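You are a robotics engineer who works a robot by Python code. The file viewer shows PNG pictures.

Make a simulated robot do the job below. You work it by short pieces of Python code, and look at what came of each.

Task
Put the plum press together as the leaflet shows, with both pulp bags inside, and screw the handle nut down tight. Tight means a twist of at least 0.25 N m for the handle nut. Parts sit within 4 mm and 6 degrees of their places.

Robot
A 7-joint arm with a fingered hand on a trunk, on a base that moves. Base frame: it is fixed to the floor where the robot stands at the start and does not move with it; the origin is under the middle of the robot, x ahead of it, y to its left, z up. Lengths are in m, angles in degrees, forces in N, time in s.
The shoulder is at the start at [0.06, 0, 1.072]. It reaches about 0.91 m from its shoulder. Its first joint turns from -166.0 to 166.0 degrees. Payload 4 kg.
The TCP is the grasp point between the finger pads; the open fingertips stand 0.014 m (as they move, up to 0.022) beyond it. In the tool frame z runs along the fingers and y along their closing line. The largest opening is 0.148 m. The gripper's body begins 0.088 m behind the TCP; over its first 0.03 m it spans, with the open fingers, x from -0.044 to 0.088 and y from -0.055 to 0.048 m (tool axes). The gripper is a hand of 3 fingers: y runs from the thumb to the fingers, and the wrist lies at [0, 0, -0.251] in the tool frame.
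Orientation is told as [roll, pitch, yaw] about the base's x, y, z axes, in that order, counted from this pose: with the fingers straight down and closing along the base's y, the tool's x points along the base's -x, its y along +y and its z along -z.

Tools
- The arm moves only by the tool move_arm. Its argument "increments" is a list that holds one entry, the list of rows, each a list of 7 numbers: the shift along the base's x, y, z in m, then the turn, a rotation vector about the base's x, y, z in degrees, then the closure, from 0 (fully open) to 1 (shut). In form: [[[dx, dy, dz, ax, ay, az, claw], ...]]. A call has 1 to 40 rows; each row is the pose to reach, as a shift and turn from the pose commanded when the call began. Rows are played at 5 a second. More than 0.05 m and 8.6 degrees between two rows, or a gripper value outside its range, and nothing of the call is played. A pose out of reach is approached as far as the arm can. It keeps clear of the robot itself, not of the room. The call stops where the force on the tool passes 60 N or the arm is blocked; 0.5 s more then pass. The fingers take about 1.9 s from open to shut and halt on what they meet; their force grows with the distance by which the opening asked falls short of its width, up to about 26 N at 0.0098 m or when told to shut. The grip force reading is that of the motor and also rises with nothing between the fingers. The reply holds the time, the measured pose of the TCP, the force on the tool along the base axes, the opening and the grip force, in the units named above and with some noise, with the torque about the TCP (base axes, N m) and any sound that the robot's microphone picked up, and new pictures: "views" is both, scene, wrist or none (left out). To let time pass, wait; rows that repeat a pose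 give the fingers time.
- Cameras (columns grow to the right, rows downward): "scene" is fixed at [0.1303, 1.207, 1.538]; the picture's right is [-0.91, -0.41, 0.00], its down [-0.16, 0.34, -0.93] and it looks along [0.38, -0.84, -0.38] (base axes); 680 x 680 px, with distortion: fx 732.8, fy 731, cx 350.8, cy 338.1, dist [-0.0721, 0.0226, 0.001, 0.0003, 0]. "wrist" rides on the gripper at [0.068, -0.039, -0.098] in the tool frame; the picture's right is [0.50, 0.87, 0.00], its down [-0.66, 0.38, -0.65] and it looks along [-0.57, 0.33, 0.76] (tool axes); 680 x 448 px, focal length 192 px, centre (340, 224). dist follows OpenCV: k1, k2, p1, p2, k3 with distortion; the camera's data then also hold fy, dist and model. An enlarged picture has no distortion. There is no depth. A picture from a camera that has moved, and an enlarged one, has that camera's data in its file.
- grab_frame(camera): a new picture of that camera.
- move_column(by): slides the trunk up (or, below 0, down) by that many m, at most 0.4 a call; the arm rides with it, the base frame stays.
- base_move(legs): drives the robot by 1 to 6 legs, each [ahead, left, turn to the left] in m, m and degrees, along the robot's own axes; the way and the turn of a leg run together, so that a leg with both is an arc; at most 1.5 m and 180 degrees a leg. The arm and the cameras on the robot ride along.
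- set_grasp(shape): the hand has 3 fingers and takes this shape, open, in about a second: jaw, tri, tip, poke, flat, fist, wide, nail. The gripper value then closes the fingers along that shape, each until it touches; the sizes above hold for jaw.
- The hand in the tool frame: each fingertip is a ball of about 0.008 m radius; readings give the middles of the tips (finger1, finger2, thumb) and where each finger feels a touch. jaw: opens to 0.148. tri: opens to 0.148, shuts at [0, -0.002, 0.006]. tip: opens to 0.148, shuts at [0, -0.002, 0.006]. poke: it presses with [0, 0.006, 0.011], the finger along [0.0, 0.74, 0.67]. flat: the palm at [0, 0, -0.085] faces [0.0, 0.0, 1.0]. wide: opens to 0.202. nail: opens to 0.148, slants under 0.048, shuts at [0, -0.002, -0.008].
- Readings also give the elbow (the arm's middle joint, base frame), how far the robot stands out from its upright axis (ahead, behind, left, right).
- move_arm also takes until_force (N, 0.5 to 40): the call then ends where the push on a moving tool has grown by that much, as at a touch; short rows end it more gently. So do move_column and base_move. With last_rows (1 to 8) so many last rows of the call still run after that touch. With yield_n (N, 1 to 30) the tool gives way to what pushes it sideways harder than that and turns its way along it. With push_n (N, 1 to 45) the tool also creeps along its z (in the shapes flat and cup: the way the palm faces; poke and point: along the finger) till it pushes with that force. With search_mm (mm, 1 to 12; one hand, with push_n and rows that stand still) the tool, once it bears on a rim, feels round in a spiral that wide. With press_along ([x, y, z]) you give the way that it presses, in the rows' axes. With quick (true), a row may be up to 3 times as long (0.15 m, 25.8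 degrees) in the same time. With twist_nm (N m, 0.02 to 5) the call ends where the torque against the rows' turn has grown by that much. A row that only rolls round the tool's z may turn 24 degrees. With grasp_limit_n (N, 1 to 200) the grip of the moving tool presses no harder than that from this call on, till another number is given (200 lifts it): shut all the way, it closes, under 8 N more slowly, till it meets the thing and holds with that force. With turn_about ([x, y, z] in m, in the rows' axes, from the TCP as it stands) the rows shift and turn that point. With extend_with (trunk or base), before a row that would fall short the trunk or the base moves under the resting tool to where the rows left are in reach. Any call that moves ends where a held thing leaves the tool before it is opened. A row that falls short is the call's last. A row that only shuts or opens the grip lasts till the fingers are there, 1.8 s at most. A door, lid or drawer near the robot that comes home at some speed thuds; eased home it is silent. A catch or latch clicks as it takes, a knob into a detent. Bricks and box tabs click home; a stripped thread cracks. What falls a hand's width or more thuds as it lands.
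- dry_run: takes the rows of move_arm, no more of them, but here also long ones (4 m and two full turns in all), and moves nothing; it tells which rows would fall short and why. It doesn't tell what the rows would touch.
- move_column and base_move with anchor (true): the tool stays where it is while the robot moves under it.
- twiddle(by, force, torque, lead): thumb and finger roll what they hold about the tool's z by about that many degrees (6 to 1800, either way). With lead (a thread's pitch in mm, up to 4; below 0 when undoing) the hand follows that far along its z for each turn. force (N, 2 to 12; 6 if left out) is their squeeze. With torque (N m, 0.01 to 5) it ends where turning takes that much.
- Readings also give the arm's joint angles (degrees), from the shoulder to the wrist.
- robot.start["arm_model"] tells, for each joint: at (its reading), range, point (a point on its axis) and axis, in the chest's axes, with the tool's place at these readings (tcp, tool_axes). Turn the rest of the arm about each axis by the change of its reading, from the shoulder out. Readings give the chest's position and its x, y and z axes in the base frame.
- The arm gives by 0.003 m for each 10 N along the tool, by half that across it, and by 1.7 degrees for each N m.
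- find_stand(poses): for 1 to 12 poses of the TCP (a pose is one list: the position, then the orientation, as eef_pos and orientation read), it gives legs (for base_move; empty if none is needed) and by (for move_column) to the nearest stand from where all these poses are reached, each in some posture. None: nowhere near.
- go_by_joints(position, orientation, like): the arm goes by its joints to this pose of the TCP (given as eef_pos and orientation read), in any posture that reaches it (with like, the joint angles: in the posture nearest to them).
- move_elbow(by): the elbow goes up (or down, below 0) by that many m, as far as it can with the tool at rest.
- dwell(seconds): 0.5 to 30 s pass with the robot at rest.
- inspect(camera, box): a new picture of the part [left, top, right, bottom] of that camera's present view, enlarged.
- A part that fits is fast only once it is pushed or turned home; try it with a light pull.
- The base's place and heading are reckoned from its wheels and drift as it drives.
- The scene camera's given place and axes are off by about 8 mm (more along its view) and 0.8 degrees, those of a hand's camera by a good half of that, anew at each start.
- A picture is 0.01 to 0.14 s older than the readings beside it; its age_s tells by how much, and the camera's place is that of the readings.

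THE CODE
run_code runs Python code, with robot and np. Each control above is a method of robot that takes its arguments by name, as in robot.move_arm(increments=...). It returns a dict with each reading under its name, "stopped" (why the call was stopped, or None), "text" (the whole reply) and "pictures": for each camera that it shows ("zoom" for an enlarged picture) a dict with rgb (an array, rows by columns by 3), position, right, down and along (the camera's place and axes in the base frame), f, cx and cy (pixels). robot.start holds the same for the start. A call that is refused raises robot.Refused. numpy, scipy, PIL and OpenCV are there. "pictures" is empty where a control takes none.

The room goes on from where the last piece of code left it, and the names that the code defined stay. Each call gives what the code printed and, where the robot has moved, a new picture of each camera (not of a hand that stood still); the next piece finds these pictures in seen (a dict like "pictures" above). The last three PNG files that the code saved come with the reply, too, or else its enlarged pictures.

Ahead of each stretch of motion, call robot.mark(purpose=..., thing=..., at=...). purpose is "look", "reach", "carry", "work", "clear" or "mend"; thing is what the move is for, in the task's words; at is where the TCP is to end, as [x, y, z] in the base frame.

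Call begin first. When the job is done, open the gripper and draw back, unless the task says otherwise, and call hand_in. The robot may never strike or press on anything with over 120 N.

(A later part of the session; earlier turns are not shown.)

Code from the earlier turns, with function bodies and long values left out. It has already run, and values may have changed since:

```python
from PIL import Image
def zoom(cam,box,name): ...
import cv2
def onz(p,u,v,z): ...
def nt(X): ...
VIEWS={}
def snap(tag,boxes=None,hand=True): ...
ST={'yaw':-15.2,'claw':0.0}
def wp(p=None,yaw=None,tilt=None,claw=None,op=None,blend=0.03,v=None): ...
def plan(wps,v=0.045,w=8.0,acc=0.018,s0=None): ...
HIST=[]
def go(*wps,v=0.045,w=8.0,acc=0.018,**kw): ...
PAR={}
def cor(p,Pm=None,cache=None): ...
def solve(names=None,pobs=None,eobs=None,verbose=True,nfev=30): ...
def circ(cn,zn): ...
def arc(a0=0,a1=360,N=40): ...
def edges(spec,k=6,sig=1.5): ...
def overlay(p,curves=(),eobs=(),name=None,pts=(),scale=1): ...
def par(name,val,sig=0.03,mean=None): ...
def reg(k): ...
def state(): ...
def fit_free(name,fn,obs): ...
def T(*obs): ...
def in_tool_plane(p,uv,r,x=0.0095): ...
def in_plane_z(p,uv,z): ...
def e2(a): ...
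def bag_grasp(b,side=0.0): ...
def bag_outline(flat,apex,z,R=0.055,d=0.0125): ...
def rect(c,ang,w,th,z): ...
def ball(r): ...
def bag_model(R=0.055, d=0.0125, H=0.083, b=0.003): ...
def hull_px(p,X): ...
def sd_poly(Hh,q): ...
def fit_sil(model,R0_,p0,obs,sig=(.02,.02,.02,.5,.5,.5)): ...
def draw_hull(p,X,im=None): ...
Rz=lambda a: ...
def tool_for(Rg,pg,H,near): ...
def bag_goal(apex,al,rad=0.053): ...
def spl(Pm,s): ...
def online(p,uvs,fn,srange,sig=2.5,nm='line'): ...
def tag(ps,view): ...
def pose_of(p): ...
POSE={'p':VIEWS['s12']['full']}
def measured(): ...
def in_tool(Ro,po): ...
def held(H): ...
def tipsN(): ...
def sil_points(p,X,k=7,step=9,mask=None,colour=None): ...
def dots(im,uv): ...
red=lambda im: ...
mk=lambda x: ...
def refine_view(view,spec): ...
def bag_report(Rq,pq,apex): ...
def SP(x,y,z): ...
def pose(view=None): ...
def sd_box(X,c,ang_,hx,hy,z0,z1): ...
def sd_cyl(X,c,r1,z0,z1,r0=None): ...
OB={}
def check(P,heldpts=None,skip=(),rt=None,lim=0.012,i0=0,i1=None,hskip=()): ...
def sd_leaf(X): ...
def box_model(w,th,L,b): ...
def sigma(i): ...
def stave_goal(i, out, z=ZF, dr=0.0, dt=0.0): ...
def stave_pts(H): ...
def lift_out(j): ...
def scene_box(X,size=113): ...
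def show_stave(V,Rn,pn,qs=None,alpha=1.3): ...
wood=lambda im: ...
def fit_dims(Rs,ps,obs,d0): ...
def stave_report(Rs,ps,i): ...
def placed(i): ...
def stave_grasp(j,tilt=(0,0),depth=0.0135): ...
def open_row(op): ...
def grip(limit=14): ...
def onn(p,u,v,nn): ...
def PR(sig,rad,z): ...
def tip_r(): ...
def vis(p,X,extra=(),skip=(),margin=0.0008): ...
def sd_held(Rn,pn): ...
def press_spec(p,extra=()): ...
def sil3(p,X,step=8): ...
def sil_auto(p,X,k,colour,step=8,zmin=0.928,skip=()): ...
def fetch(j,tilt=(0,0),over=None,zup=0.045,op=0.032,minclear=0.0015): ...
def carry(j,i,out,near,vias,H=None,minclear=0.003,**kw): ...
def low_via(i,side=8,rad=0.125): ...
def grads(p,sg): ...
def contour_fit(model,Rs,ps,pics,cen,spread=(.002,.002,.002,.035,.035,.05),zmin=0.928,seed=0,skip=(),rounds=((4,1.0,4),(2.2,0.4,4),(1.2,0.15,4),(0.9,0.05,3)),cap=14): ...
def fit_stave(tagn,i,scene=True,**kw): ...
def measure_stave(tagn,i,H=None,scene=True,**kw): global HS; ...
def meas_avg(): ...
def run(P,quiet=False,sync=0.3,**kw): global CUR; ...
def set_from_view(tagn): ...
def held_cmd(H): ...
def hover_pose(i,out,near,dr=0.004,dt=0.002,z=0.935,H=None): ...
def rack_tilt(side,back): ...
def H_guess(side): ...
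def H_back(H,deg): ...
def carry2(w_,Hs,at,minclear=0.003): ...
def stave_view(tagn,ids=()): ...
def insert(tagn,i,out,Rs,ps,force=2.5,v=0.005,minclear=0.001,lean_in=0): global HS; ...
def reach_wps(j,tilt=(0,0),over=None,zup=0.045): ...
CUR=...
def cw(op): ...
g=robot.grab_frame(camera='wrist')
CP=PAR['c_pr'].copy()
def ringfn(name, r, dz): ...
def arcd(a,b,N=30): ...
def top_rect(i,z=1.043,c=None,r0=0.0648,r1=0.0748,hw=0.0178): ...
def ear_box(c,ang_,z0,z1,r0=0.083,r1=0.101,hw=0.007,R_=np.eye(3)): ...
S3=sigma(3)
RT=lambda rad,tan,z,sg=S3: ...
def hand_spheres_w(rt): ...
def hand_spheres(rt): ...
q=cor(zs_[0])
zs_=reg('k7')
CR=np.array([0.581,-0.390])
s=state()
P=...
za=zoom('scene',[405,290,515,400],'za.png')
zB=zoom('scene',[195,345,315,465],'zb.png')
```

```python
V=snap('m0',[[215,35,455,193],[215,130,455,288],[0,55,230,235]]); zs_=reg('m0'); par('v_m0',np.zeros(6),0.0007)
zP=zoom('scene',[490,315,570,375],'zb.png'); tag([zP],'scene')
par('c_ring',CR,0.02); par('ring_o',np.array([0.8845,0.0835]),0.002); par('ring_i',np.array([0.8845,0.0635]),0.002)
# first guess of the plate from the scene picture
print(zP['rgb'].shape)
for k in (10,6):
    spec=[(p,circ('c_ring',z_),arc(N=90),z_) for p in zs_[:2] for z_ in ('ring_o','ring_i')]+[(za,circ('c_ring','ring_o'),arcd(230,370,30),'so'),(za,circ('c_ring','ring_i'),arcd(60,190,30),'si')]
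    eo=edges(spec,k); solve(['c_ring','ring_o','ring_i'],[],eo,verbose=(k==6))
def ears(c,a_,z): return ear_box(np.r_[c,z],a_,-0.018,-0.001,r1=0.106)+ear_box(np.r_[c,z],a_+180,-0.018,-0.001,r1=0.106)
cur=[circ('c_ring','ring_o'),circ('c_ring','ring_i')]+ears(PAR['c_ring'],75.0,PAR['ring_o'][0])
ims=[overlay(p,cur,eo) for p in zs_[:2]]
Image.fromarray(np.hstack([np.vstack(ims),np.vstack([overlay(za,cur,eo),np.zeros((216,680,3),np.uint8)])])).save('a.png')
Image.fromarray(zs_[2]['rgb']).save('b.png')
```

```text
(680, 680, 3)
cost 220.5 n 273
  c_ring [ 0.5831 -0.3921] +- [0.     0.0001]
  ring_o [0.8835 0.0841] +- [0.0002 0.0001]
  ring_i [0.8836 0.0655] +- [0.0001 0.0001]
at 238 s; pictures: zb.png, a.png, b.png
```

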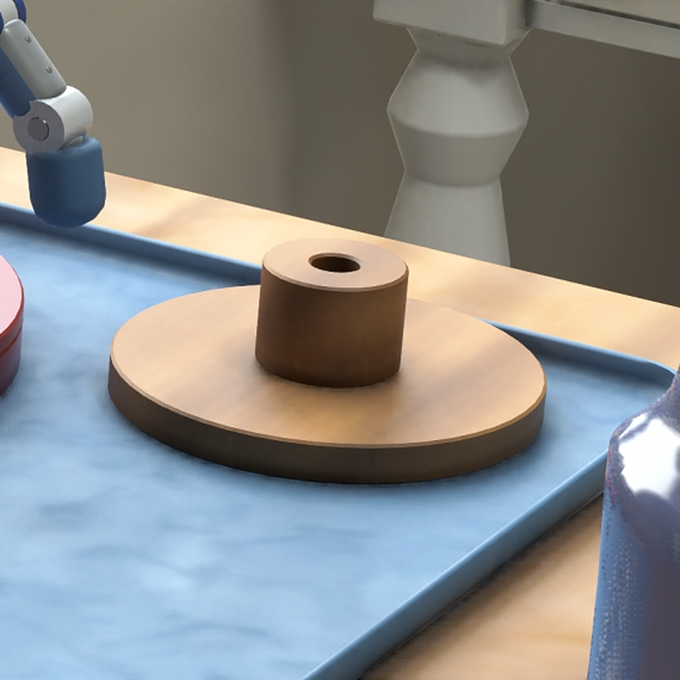

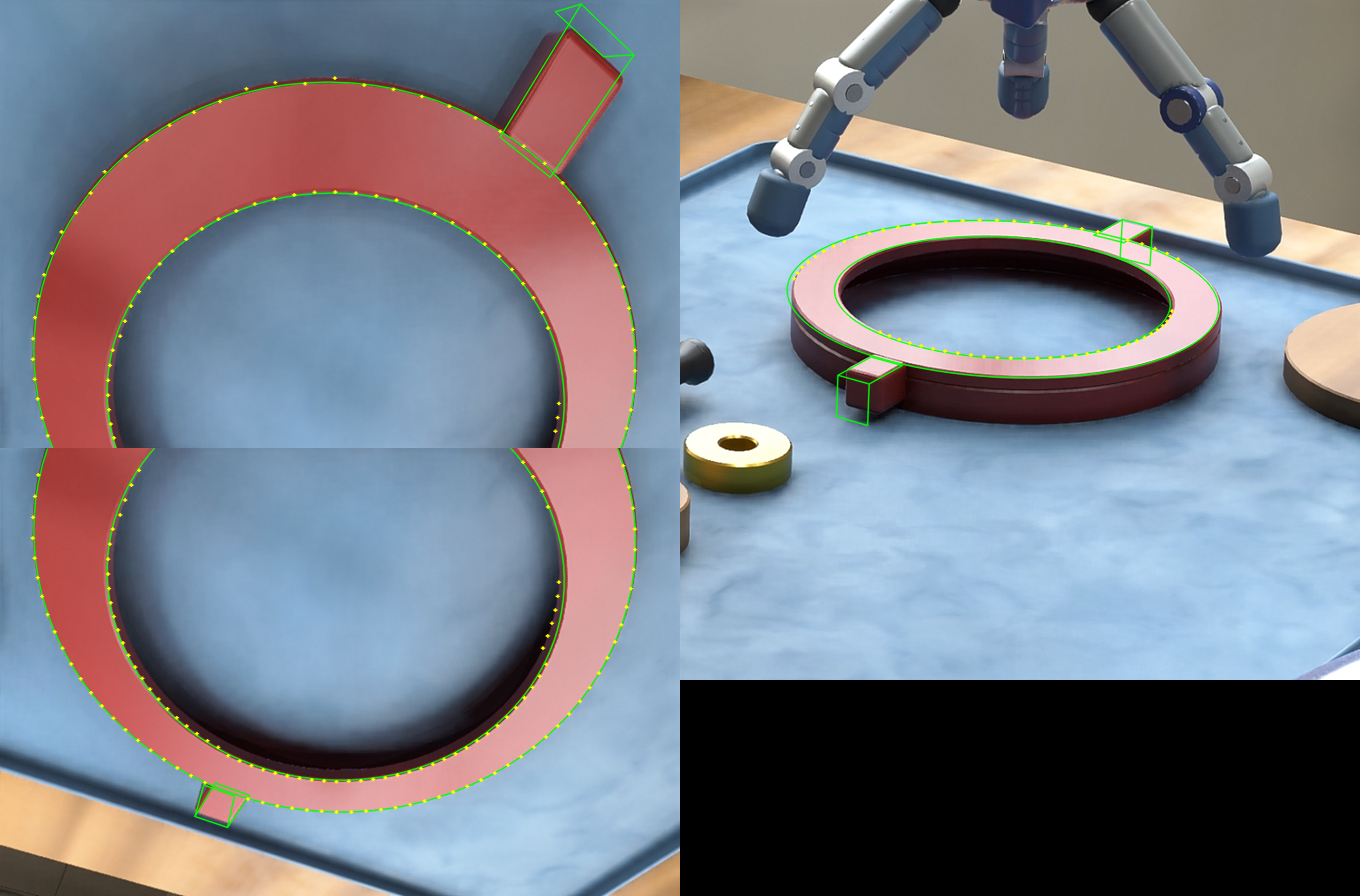

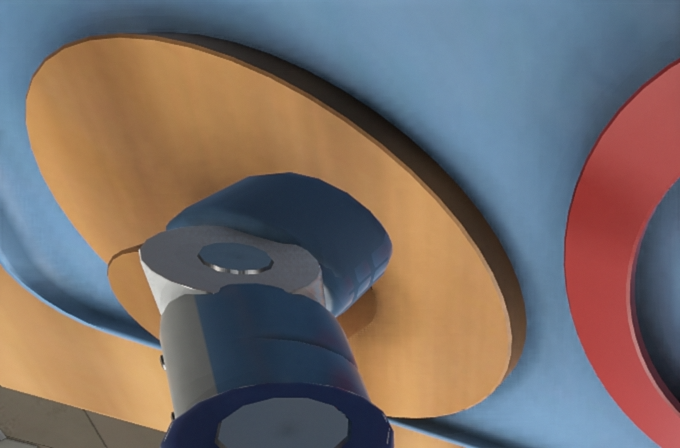

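```python
CR=np.array([0.5826,-0.3914]); Rt,Pt=pose(); s=state(); 
tg=CR+(s[:2]-Pt[:2])*0.5
r=go(wp([tg[0],tg[1],0.90],op=None,claw=cw(0.184),blend=0.005),wp([tg[0],tg[1],0.8795],claw=cw(0.182)),v=0.02,acc=0.008)
s=state(); P=np.array([s]*4); P[:,6]=1
r=run(P,grasp_limit_n=22)
za=zoom('scene',[405,290,515,400],'za.png'); tag([za],'scene')
Image.fromarray(POSE['p']['rgb']).resize((1360,896),Image.LANCZOS).save('w.png')
```

```text
t 239.3 p [0.5849, -0.3904, 0.8798] yaw -105.0 tilt [0.1 0.2] F [-0.4, -0.5, 0.5] T [0.01, 0.03, -0.01] op 0.1823 gf 0.1 q [35.6, 64.3, -2.2, 56.8, 2.2, 59.1, -37.8] trunk 0.002
   tips [[0.0857, 0.0496, -0.0054], [-0.0853, 0.0494, -0.0043], [0.0007, -0.099, -0.0052]]
   tcp [ 0.5843 -0.3903  0.8799] meas-cmd [1.5 0.9 0.4] [0.  0.1 0. ]
t 241.1 p [0.5834, -0.3918, 0.8806] yaw -105.3 tilt [-0.1  0.1] F [1.0, 0.6, 2.6] T [-0.02, 0.02, -0.12] op 0.1625 gf 21.7 q [35.5, 64.2, -2.2, 56.8, 2.2, 59.2, -37.6] trunk 0.002
   tips [[0.0742, 0.0431, 0.0031], [-0.0771, 0.0442, 0.002], [0.0005, -0.0897, 0.0012]]
   > mean force: [0.31, 0.08, 1.54]
   > touch: [[0.0699, 0.0405, -0.0019], [-0.0719, 0.0423, -0.0014], [-0.0013, -0.085, -0.003]]
   tcp [ 0.5831 -0.391   0.8813] meas-cmd [-0.2 -0.   1.7] [-0.2 -0.   0.2]
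at 241 s; pictures: scene, wrist, za.png, w.png
```

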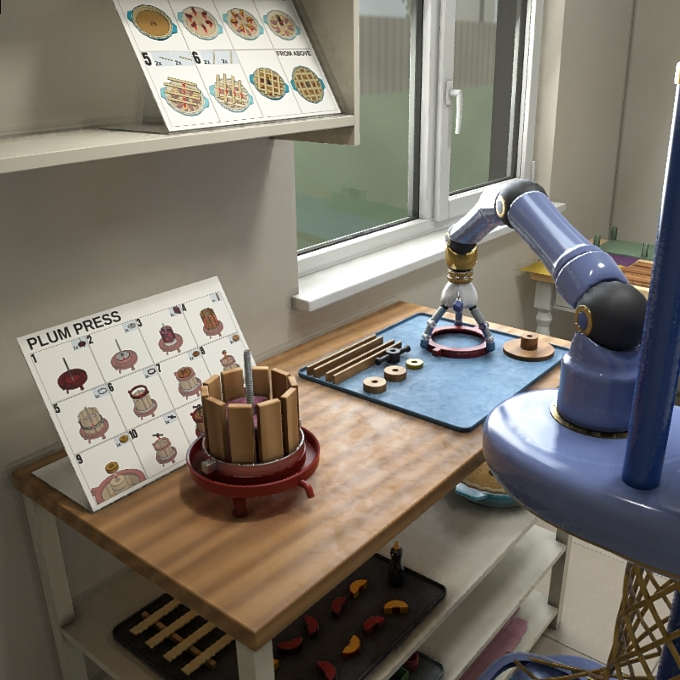

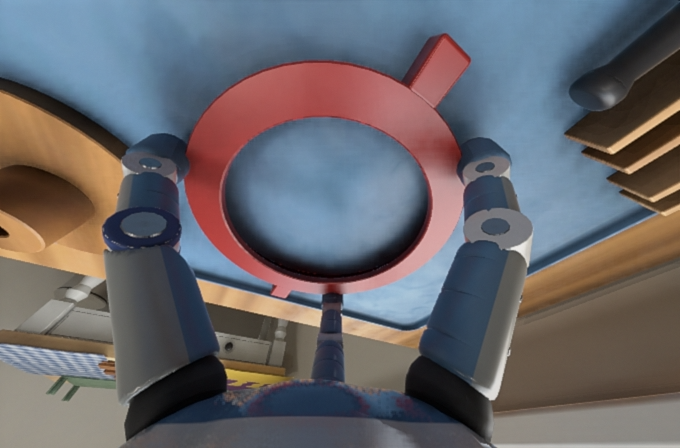

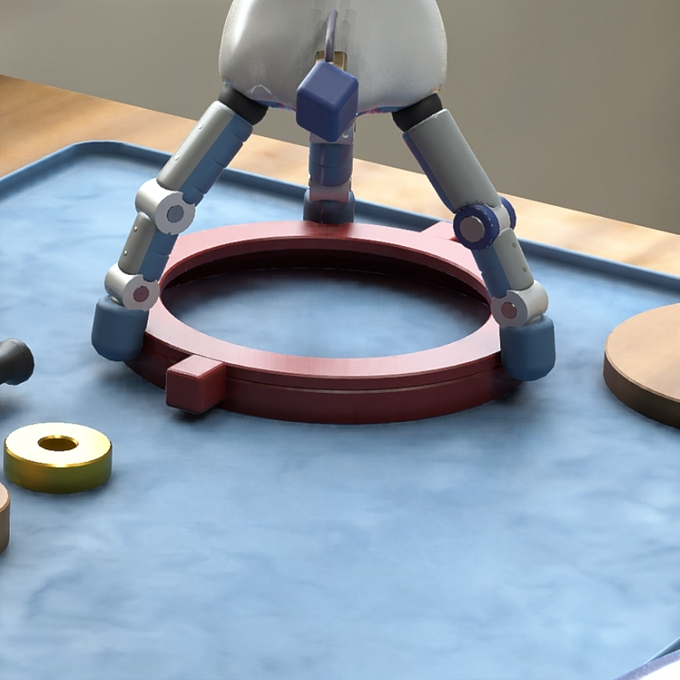

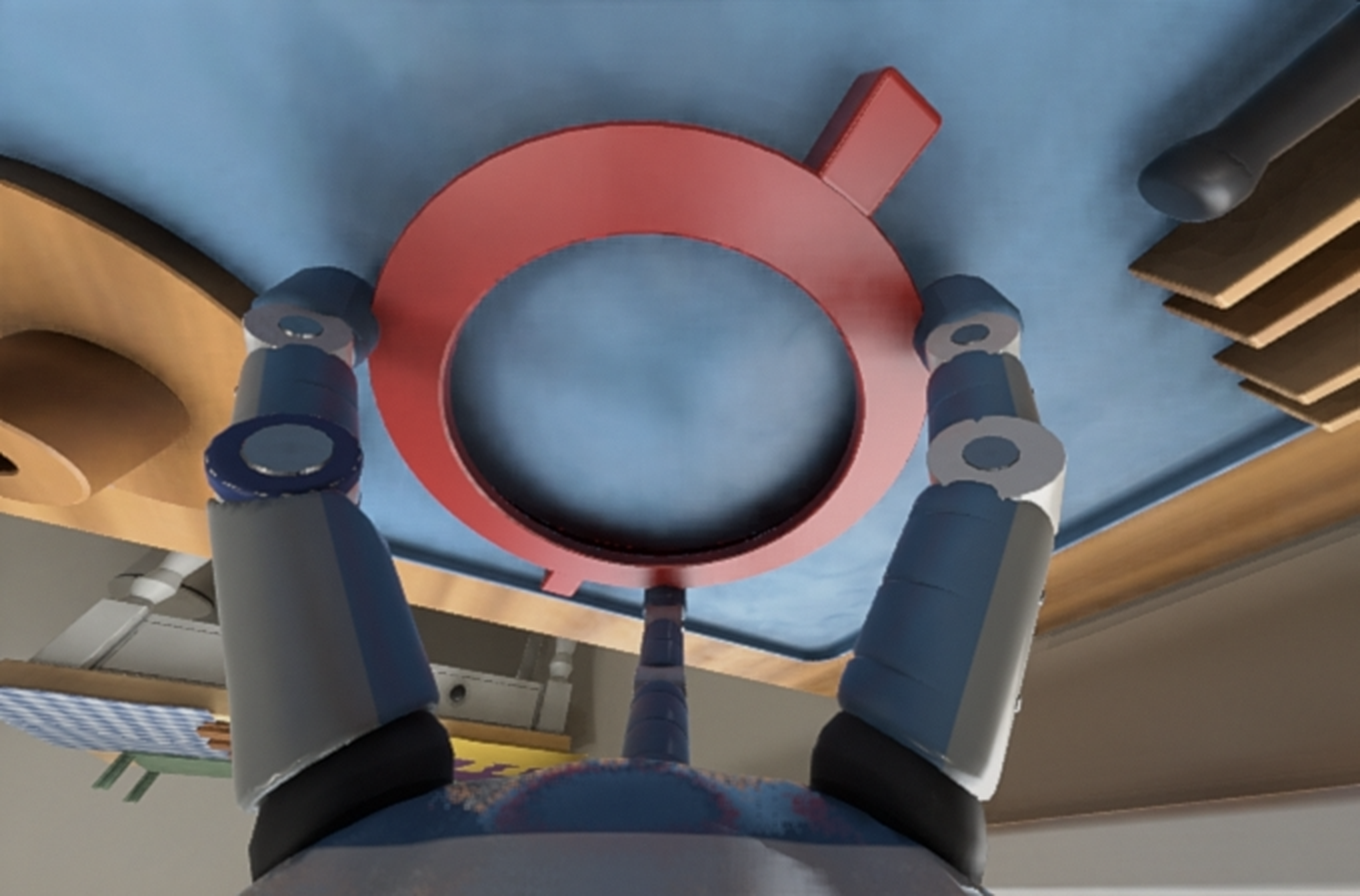

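```python
V=snap('m1',[[0,70,160,280],[550,20,680,220]]); reg('m1'); par('v_m1',np.zeros(6),0.0007)
robot.mark(purpose='carry',thing='top ring',at=[float(CP[0]),float(CP[1]),1.046])
s=state()
r=go(wp([s[0],s[1],0.915]),v=0.015,acc=0.006)
za=zoom('scene',[405,280,515,390],'za.png'); tag([za],'scene')
V=snap('m2',[[170,20,340,190],[320,20,490,190],[170,140,340,310],[320,140,490,310]]); zs_=reg('m2'); par('v_m2',np.zeros(6),1e-5)
def fit_ring(zs_,first=False):
    Rt,Pt=pose(); par('rp',np.r_[Pt[0],Pt[1],Pt[2]+0.002,0,0] if first else np.r_[Rt@RH+Pt,0,0],0.05)
    if first: par('rpd',np.array([0.0645,0.083]),0.0005)
    cam=ST['yaw']+210
    for k in (16,9,6):
        spec=[]
        for p in zs_[:4]: spec+=[(p,ringfn('rp',('rpd',0),0),arcd(cam-100,cam+100,50),'i'),(p,ringfn('rp',('rpd',1),0),np.r_[arcd(cam-15,cam+45,20),arcd(cam+75,cam+140,20),arcd(cam+195,cam+255,20)],'o')]
        eo=edges(spec,k); solve(['rp']+(['rpd'] if first else []),[],eo,verbose=(k==6))
    print('in tool',Rt.T@(PAR['rp'][:3]-Pt), 'world off',PAR['rp'][:3]-Pt,np.degrees(PAR['rp'][3:]))
    return eo,Rt.T@(PAR['rp'][:3]-Pt)
eo,RH=fit_ring(zs_,True)
def ears(c,a_,z): return ear_box(np.r_[c,z],a_,-0.016,-0.001,r1=0.102)+ear_box(np.r_[c,z],a_+180,-0.016,-0.001,r1=0.102)
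ims=[overlay(p,[ringfn('rp',('rpd',0),0),ringfn('rp',('rpd',1),0)]+ears(PAR['rp'][:2],74.7,PAR['rp'][2]),eo) for p in zs_]
Image.fromarray(np.vstack([np.hstack(ims[:2]),np.hstack(ims[2:])])).save('a.png')
```

```text
t 242.6 p [0.5844, -0.3922, 0.9108] yaw -105.0 tilt [0.  0.1] F [-0.5, 0.1, 0.0] T [0.04, 0.01, -0.03] op 0.1024 gf 0.0 q [35.6, 61.3, -2.2, 56.9, 2.1, 62.0, -37.8] trunk 0.002
   tips [[0.0509, 0.029, 0.006], [-0.0488, 0.0279, 0.0058], [-0.0001, -0.0663, 0.0055]]
   > stopped in row 5: the held thing left the tool; the commanded pose is now the measured one
   tcp [ 0.5837 -0.3914  0.9112] meas-cmd [0. 0. 0.] [0. 0. 0.]
cost 57.2 n 71
  rp [ 0.5802 -0.3905  0.9142  0.0127  0.0011] +- [0.0001 0.0005 0.0006 0.0049 0.0033]
  rpd [0.0638 0.0836] +- [0.0004 0.0004]
in tool [-0.0006 -0.0027 -0.0026] world off [-0.0027  0.0001  0.0026] [0.7303 0.0631]
at 244 s; pictures: scene, wrist, za.png, a.png
```

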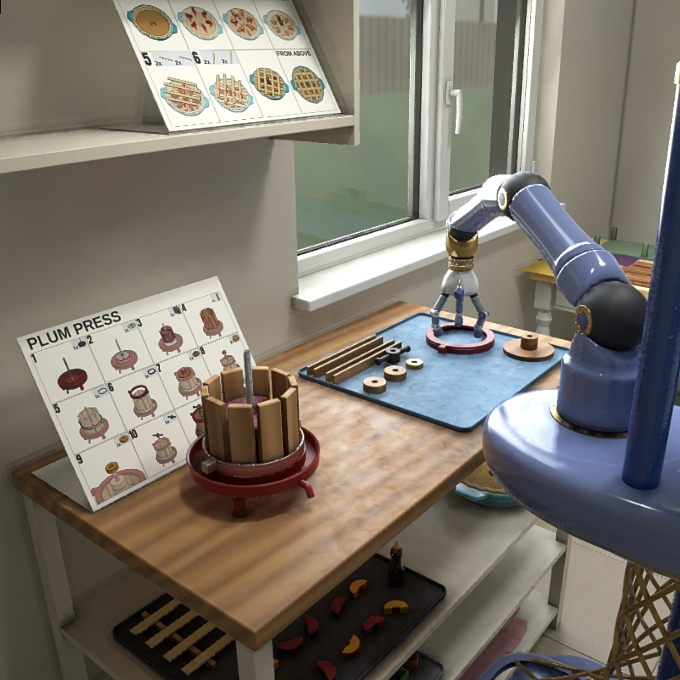

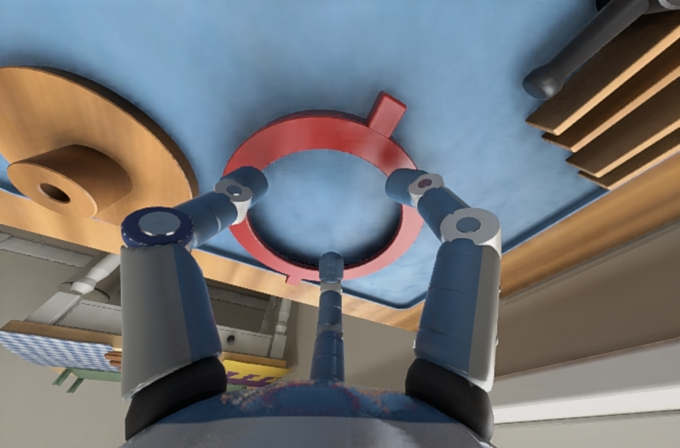

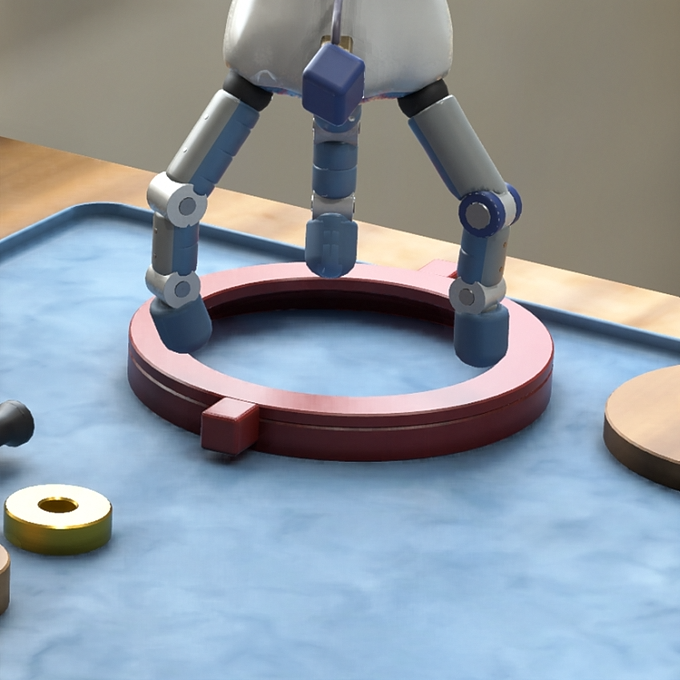

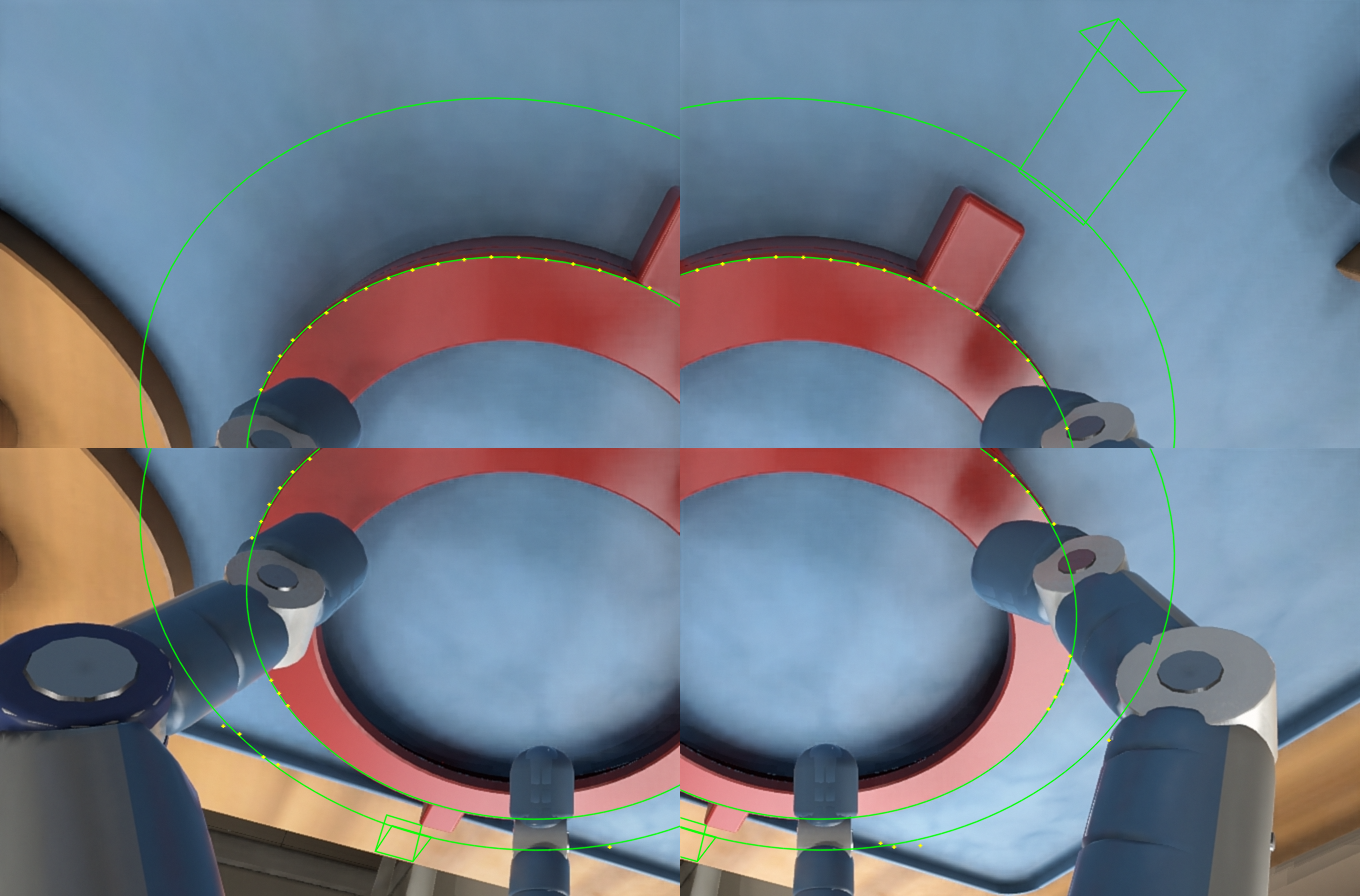

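```python
print(CUR['text']); print(HIST[-1]['text'])
PAR['c_ring']=np.array([0.573,-0.40]); par('c_ring',PAR['c_ring'],0.02)
q=cor(zs_[0]); print(onz(q,500,340,0.884),onz(q,500,257,0.884),onz(cor(zs_[2]),540,818-448,0.884))
a1=onz(q,500,257,0.884); a2=onz(cor(zs_[2]),540,818-448,0.884); PAR['c_ring']=((a1+a2)/2)[:2]
for k in (16,9,6):
    spec=[(p,circ('c_ring',z_),np.r_[arcd(60,150,30),arcd(195,265,20),arcd(305,380,20)],z_) for p in zs_ for z_ in ('ring_o','ring_i')]
    eo=edges(spec,k); solve(['c_ring'],[],eo,verbose=(k==6))
cur=[circ('c_ring','ring_o'),circ('c_ring','ring_i')]+ears(PAR['c_ring'],76,PAR['ring_o'][0])
ims=[overlay(p,cur,eo) for p in zs_]
Image.fromarray(np.vstack([np.hstack(ims[:2]),np.hstack(ims[2:])])).save('a.png')
zb=zoom('scene',[420,320,500,365],'zb.png')
zc=zoom('wrist',[280,85,410,170],'za.png')
```

```text
clock: 242.6
eef_pos: [0.5844, -0.3922, 0.9108]
orientation: [-0.1, 0.0, -105.0]
wrist_force: [-0.5, 0.1, 0.0]
torque: [0.04, 0.01, -0.03]
opening: 0.1024
grip_force: 0.0
shape: wide
fingertips: [[0.0509, 0.029, 0.006], [-0.0488, 0.0279, 0.0058], [-0.0001, -0.0663, 0.0055]]
joint angles: [35.6, 61.3, -2.2, 56.9, 2.1, 62.0, -37.8]
elbow: [0.4029, -0.1527, 1.2823]
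joints allow a turn about the tool's z of: [230.0, -150.0]
trunk travel left (down, up): [-0.588, 0.002]
robot x, y, heading: [0.1443, 0.1076, -15.2]
stands out: [0.608, 0.34, 0.328, 0.441]
chest position: [0.145, 0.1076, 1.1539]
chest axes: [[0.9651, -0.2619, 0.0], [0.2619, 0.9651, 0.0], [0.0, 0.0, 1.0]]
stopped in row 5: the held thing left the tool; the commanded pose is now the measured one
clock: 242.6
eef_pos: [0.5844, -0.3922, 0.9108]
orientation: [-0.1, 0.0, -105.0]
wrist_force: [-0.5, 0.1, 0.0]
torque: [0.04, 0.01, -0.03]
opening: 0.1024
grip_force: 0.0
shape: wide
fingertips: [[0.0509, 0.029, 0.006], [-0.0488, 0.0279, 0.0058], [-0.0001, -0.0663, 0.0055]]
joint angles: [35.6, 61.3, -2.2, 56.9, 2.1, 62.0, -37.8]
elbow: [0.4029, -0.1527, 1.2823]
joints allow a turn about the tool's z of: [230.0, -150.0]
trunk travel left (down, up): [-0.588, 0.002]
robot x, y, heading: [0.1443, 0.1076, -15.2]
stands out: [0.608, 0.34, 0.328, 0.441]
chest position: [0.145, 0.1076, 1.1539]
chest axes: [[0.9651, -0.2619, 0.0], [0.2619, 0.9651, 0.0], [0.0, 0.0, 1.0]]
stopped in row 5: the held thing left the tool; the commanded pose is now the measured one
[ 0.5645 -0.3539  0.884 ] [ 0.5613 -0.3361  0.884 ] [ 0.6081 -0.4951  0.884 ]
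cost 128.0 n 256
  c_ring [ 0.5842 -0.4167] +- [0.0001 0.    ]
at 246 s; pictures: a.png, zb.png, za.png
```

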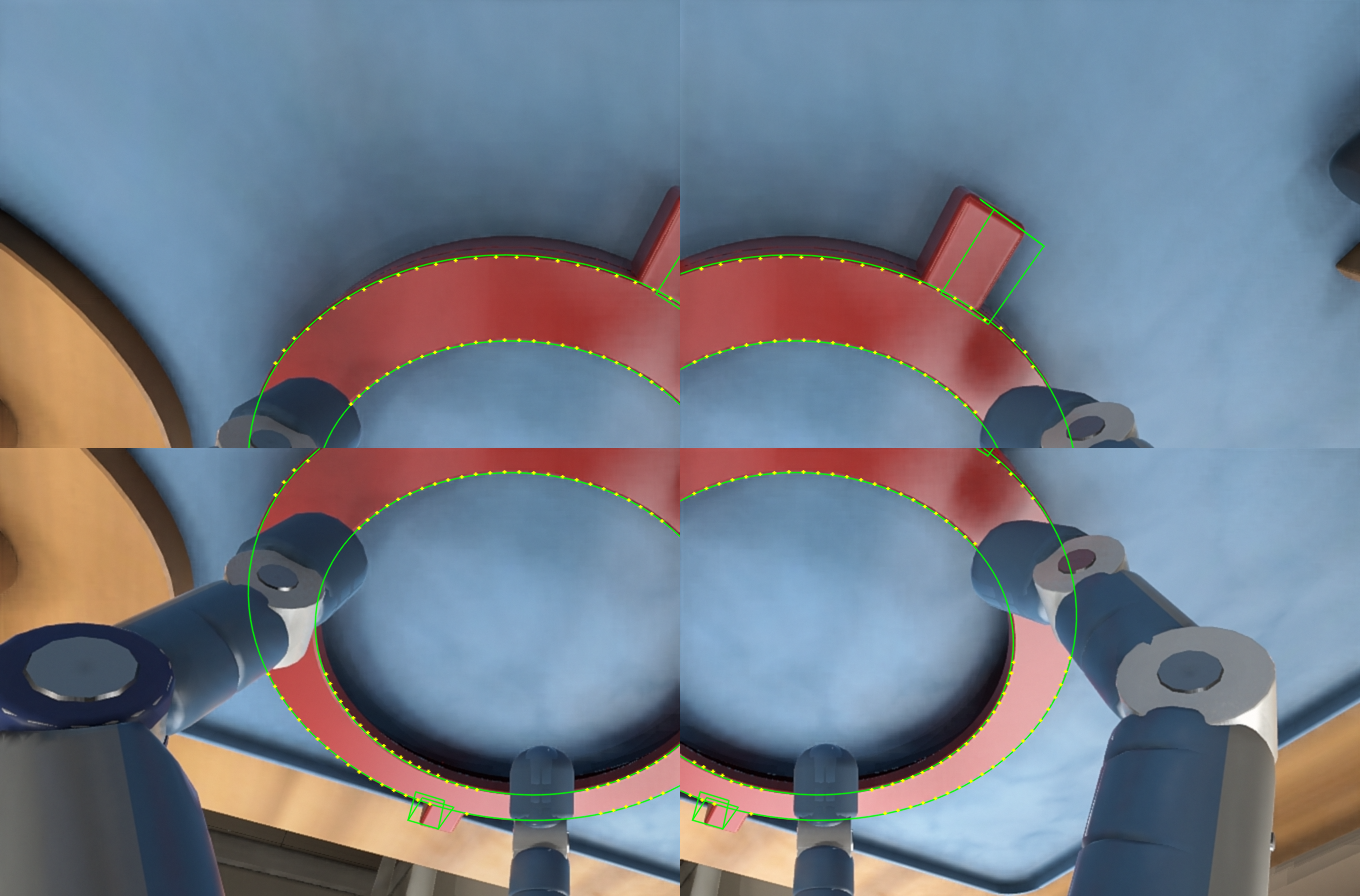

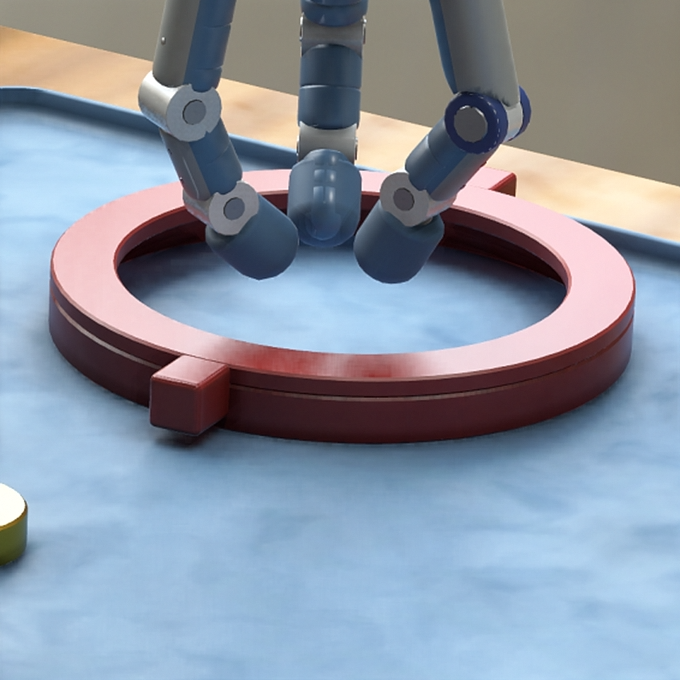

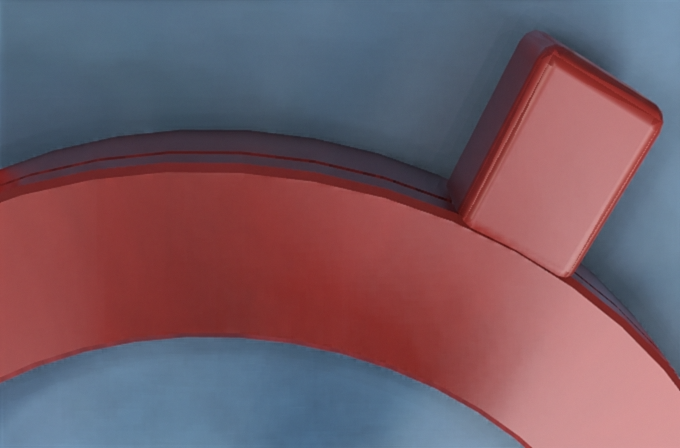

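```python
g=robot.grab_frame(camera='wrist'); print(g['opening'],g['fingertips'],g['eef_pos'])
V=snap('m3',[[0,55,215,235],[200,200,460,330],[0,135,140,235]]); zs3=reg('m3'); par('v_m3',np.zeros(6),0.0007)
Image.fromarray(np.vstack([np.hstack([zs3[0]['rgb'],zs3[1]['rgb']]),np.hstack([zs3[2]['rgb'],VIEWS['m3']['full']['rgb']])])).save('a.png')
hubc=onz(cor(zP),334,262,0.904); print(hubc)
h2=onz(cor(VIEWS['m3']['full']),55,191,0.904); print(h2)
print(T((zP,334,262),(VIEWS['m3']['full'],55,191)))
```

```text
Traceback (most recent call last):
  File "code122", line 1, in <module>
    g=robot.grab_frame(camera='wrist'); print(g['opening'],g['fingertips'],g['eef_pos'])
                                              ~^^^^^^^^^^^
KeyError: 'opening'
at 246 s; pictures: none, as the robot has not moved
```

```python
V=snap('m3',[[0,55,215,235],[200,200,460,330],[0,135,140,235]]); zs3=reg('m3'); par('v_m3',np.zeros(6),0.0007)
Image.fromarray(np.vstack([np.hstack([zs3[0]['rgb'],zs3[1]['rgb']]),np.hstack([zs3[2]['rgb'],VIEWS['m3']['full']['rgb']])])).save('a.png')
hubc=onz(cor(zP),334,262,0.904); print(hubc)
h2=onz(cor(VIEWS['m3']['full']),55,191,0.904); print(h2)
```

```text
[ 0.4153 -0.4209  0.904 ]
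[ 0.4123 -0.4149  0.904 ]
at 246 s; pictures: a.png
```

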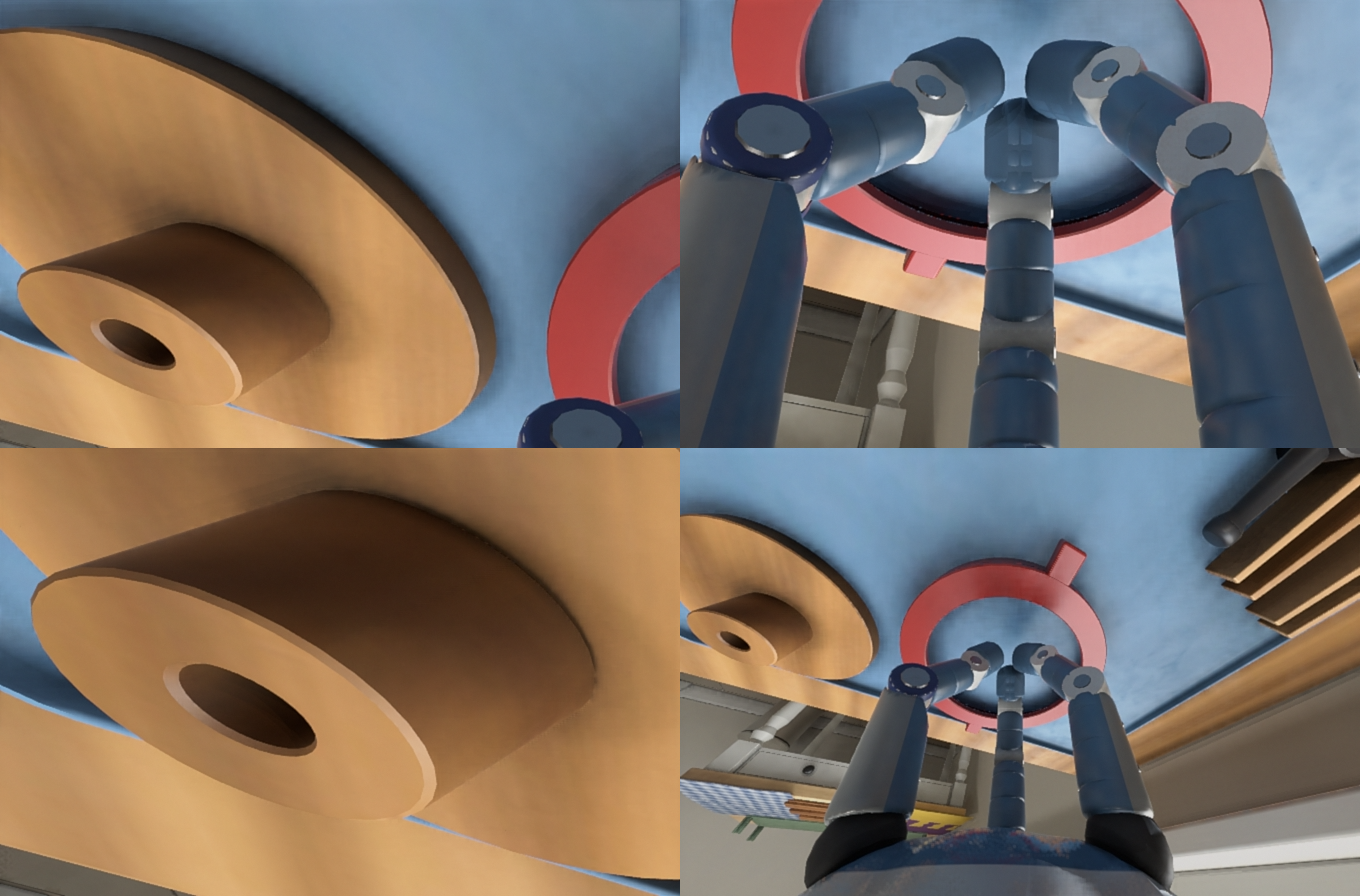

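```python
X_=T((zP,334,262),(zs3[2],242,709-448)); print(X_)
X_=X_[0] if isinstance(X_,tuple) else X_
par('c_pl',np.array(X_[:2]),0.02); par('pl_top',np.array([X_[2],0.0195]),0.004); par('pl_hole',np.array([X_[2],0.0075]),0.004); par('pl_disc',np.array([0.877,0.059]),0.004); par('pl_hb',np.array([0.877,0.020]),0.004)
par('v_m3',np.zeros(6),0.0005)
for k in (14,8,5):
    spec=[(p,circ('c_pl','pl_top'),arc(N=40),'t') for p in (zs3[0],zP)]+[(zs3[2],circ('c_pl','pl_hole'),arc(N=20),'h'),(zP,circ('c_pl','pl_hole'),arc(N=16),'h')]
    spec+=[(zs3[0],circ('c_pl','pl_disc'),arcd(-70,110,40),'d'),(zP,circ('c_pl','pl_disc'),arcd(-40,250,50),'d'),(VIEWS['m0']['z'][2],circ('c_pl','pl_disc'),arcd(-40,180,40),'d'),(zP,circ('c_pl','pl_hb'),arcd(40,180,20),'b'),(zs3[2],circ('c_pl','pl_hb'),arcd(-30,90,20),'b')]
    eo=edges(spec,k); solve(['c_pl','pl_top','pl_hole','pl_disc','pl_hb','v_m3'],[],eo,verbose=(k==5))
cur=[circ('c_pl',z_) for z_ in ('pl_top','pl_hole','pl_disc','pl_hb')]
Image.fromarray(np.hstack([np.vstack([overlay(zs3[0],cur,eo),overlay(zs3[2],cur,eo)]),np.vstack([overlay(zP,cur,eo),np.zeros((216,680,3),np.uint8)])])).save('a.png')
q=cor(zs3[1])
for uv in ((140,222),(200,243),(400,292),(490,322)): print(nt(onz(q,uv[0],uv[1],0.872)))
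print(nt(np.r_[PAR['c_ring'],0]))
```

```text
(array([ 0.4142, -0.4145,  0.9064]), [1.6467373605841793e-05, 1.6467373605930213e-05])
cost 173.7 n 285
  c_pl [ 0.4145 -0.4156] +- [0.0001 0.0001]
  pl_top [0.9059 0.02  ] +- [0.0001 0.0001]
  pl_hole [0.9059 0.0067] +- [0.0001 0.0001]
  pl_disc [0.8755 0.06  ] +- [0.0001 0.0001]
  pl_hb [0.8761 0.0196] +- [0.0002 0.0002]
[ 0.6301 -0.3585  0.872 ]
[ 0.6575 -0.3604  0.872 ]
[ 0.7589 -0.3504  0.872 ]
[ 0.8183 -0.3519  0.872 ]
[ 0.6703 -0.256   0.    ]
at 246 s; pictures: a.png
```

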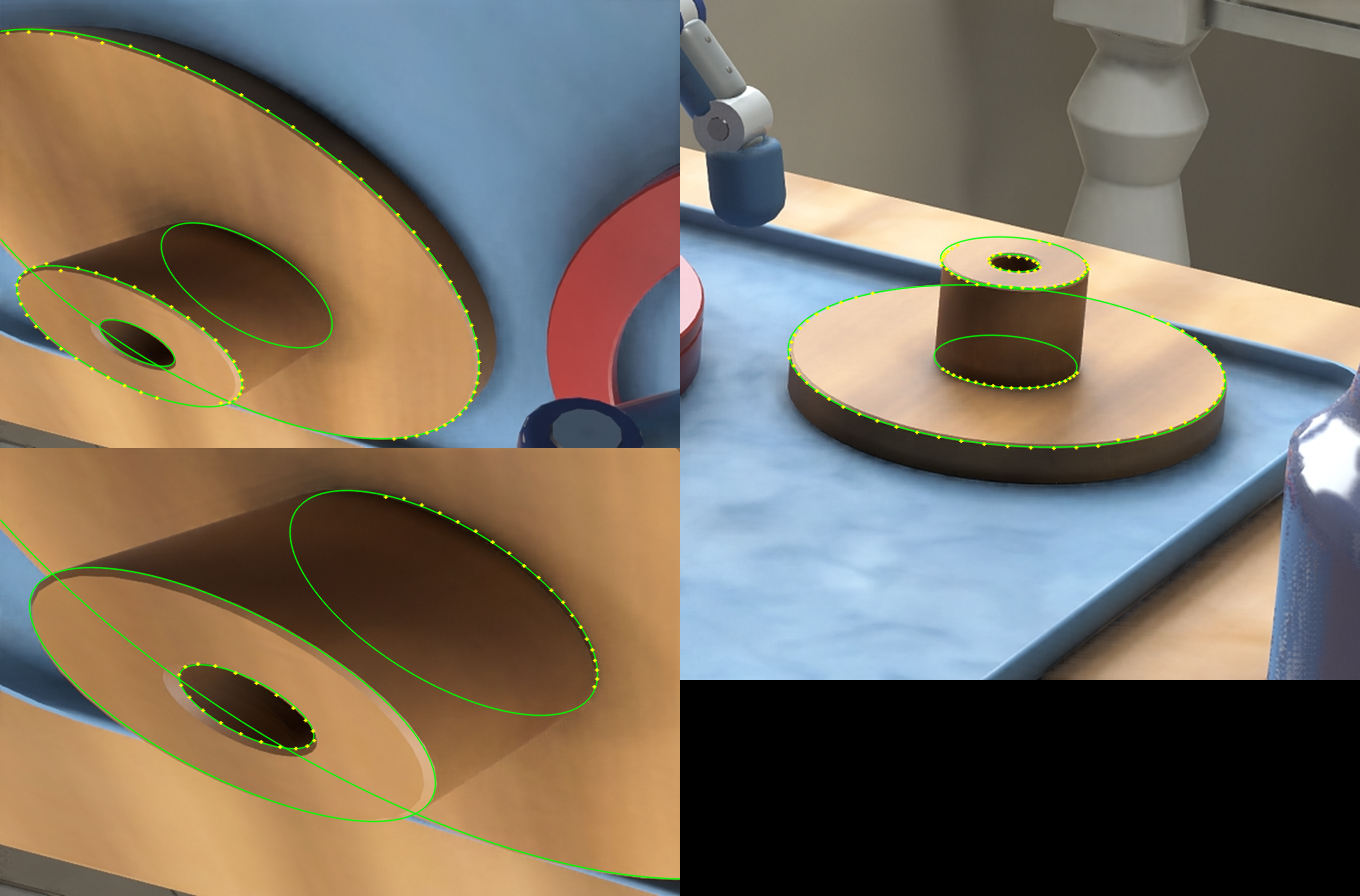

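```python
CPL=PAR['c_pl'].copy()
OB['plate']=lambda X:np.minimum(sd_cyl(X,CPL,0.060,0.86,0.876),sd_cyl(X,CPL,0.020,0.86,0.9065))
CR=np.array([0.5838,-0.4160]); Rt,Pt=pose(); s=state(); print(s,Pt)
robot.mark(purpose='mend',thing='top ring',at=[float(CR[0]),float(CR[1]),0.877])
P=plan([wp([CR[0],CR[1],0.909],yaw=-102,tilt=(0,0),claw=cw(0.180),blend=0.0)],v=0.03,acc=0.01)
P=np.vstack([P,P[-1:],P[-1:]])
r=run(P)
V=snap('m4',[[200,35,470,213],[200,130,470,308]]); zs_=reg('m4'); par('v_m4',np.zeros(6),1e-5)
par('ring_o',np.array([0.8845,0.083]),0.001); par('ring_i',np.array([0.8845,0.0645]),0.001)
for k in (9,6):
    spec=[(p,circ('c_ring',z_),arc(N=90),z_) for p in zs_ for z_ in ('ring_o','ring_i')]
    eo=edges(spec,k); solve(['c_ring','ring_o','ring_i'],[],eo,verbose=(k==6))
cur=[circ('c_ring','ring_o'),circ('c_ring','ring_i')]+ears(PAR['c_ring'],79.5,PAR['ring_o'][0])
Image.fromarray(np.vstack([overlay(p,cur,eo) for p in zs_])).save('a.png'); print(pose()[1])
```

```text
[   0.5837   -0.3914    0.9112 -105.1046    0.1289    0.147     1.    ] [ 0.5829 -0.3906  0.9116]
t 249.0 p [0.5837, -0.4156, 0.9084] yaw -102.4 tilt [-0.2  0. ] F [0.4, 0.1, -0.3] T [-0.06, -0.03, -0.01] op 0.137 gf 0.0 q [37.3, 65.8, -1.7, 48.1, 1.5, 65.9, -41.5] trunk 0.002
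   tips [[0.0715, 0.0405, 0.0043], [-0.072, 0.0421, 0.0047], [-0.0003, -0.0824, 0.0049]]
   > mean force: [-0.21, 0.06, -0.26]
   tcp [ 0.5832 -0.4156  0.909 ] meas-cmd [-0.6  0.4  0. ] [-0.2 -0.4 -0. ]
cost 128.2 n 235
  c_ring [ 0.5848 -0.4169] +- [0.0001 0.0004]
  ring_o [0.8849 0.0835] +- [0.0006 0.0004]
  ring_i [0.8848 0.0652] +- [0.0006 0.0003]
[ 0.5828 -0.4155  0.9097]
at 249 s; pictures: scene, wrist, a.png
```

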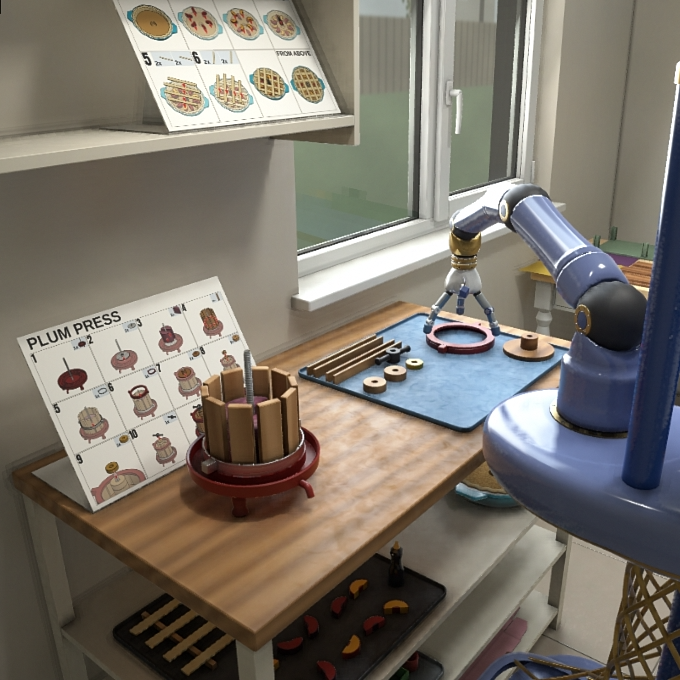

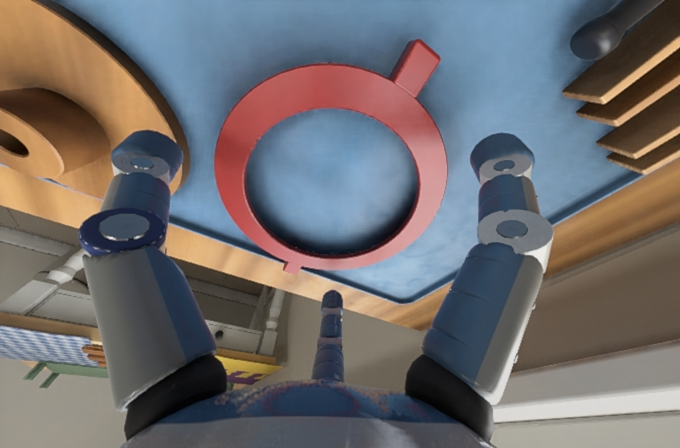

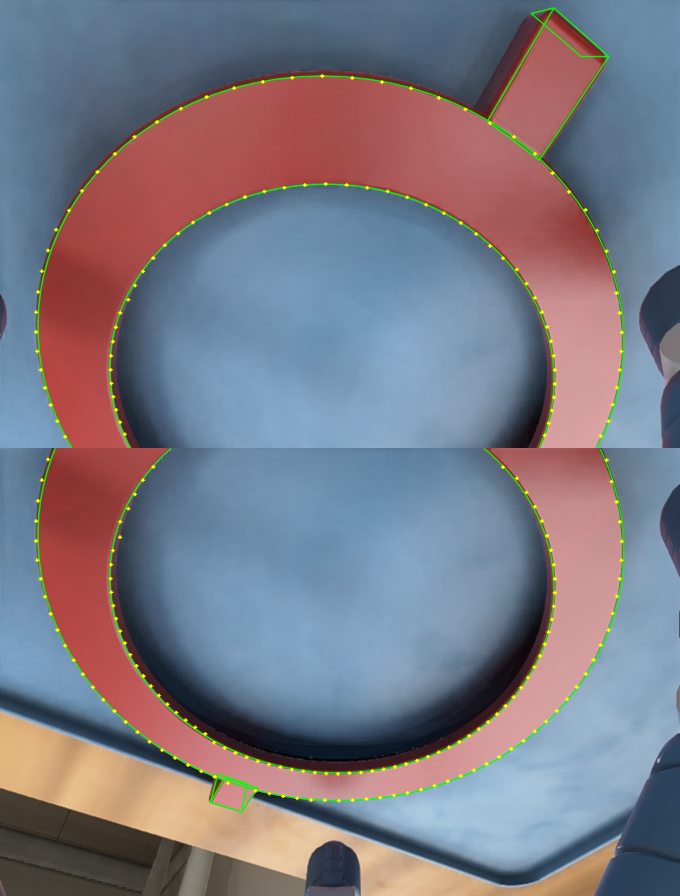

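```python
Rt,Pt=pose(); s=state(); d=np.r_[PAR['c_ring']-Pt[:2],-0.0322]; print(s,d)
r=go(wp(s[:3]+d*np.array([1,1,0.4]),blend=0.004),wp(s[:3]+d),v=0.012,acc=0.006,until_force=5)
if not r['stopped'] and r['opening']>0.174:
    s=state(); P=np.array([s]*3); P[:,6]=1
    r=run(P,grasp_limit_n=18)
za=zoom('scene',[415,295,505,365],'za.png'); tag([za],'scene')
Image.fromarray(cv2.resize(za['rgb'],None,fx=2,fy=2,interpolation=cv2.INTER_CUBIC)).save('za.png')
Image.fromarray(POSE['p']['rgb']).resize((1360,896),Image.LANCZOS).save('w.png')
```

```text
[   0.5836   -0.4159    0.909  -102.0673   -0.1062   -0.0048    0.1089] [ 0.002  -0.0014 -0.0322]
t 251.4 p [0.5853, -0.4171, 0.8775] yaw -102.4 tilt [-0.2  0. ] F [0.1, -0.3, -0.2] T [-0.01, 0.0, -0.02] op 0.1809 gf 0.0 q [37.2, 69.4, -1.6, 46.6, 1.5, 63.8, -41.4] trunk 0.002
   tips [[0.0854, 0.0487, -0.0046], [-0.0841, 0.0492, -0.005], [0.0008, -0.0979, -0.0056]]
   tcp [ 0.5852 -0.4164  0.8775] meas-cmd [-0.4  0.9  0.7] [-0.2 -0.1 -0. ]
t 252.9 p [0.5852, -0.4165, 0.8783] yaw -102.1 tilt [-0.4 -0. ] F [0.3, 0.5, 3.8] T [-0.05, 0.04, -0.23] op 0.1638 gf 17.8 q [37.2, 69.3, -1.6, 46.7, 1.5, 63.8, -41.5] trunk 0.002
   tips [[0.0761, 0.0441, 0.0024], [-0.0767, 0.0441, 0.0021], [-0.0003, -0.0894, 0.001]]
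   > mean force: [-0.11, 0.0, 1.17]
   > touch: [[0.0706, 0.0415, -0.0041], [-0.0723, 0.0422, -0.0052], [-0.0012, -0.0835, -0.005]]
   tcp [ 0.5853 -0.4162  0.8789] meas-cmd [-0.2  0.9  1.8] [ 0.1 -0.2 -0. ]
at 253 s; pictures: scene, wrist, za.png, w.png
```

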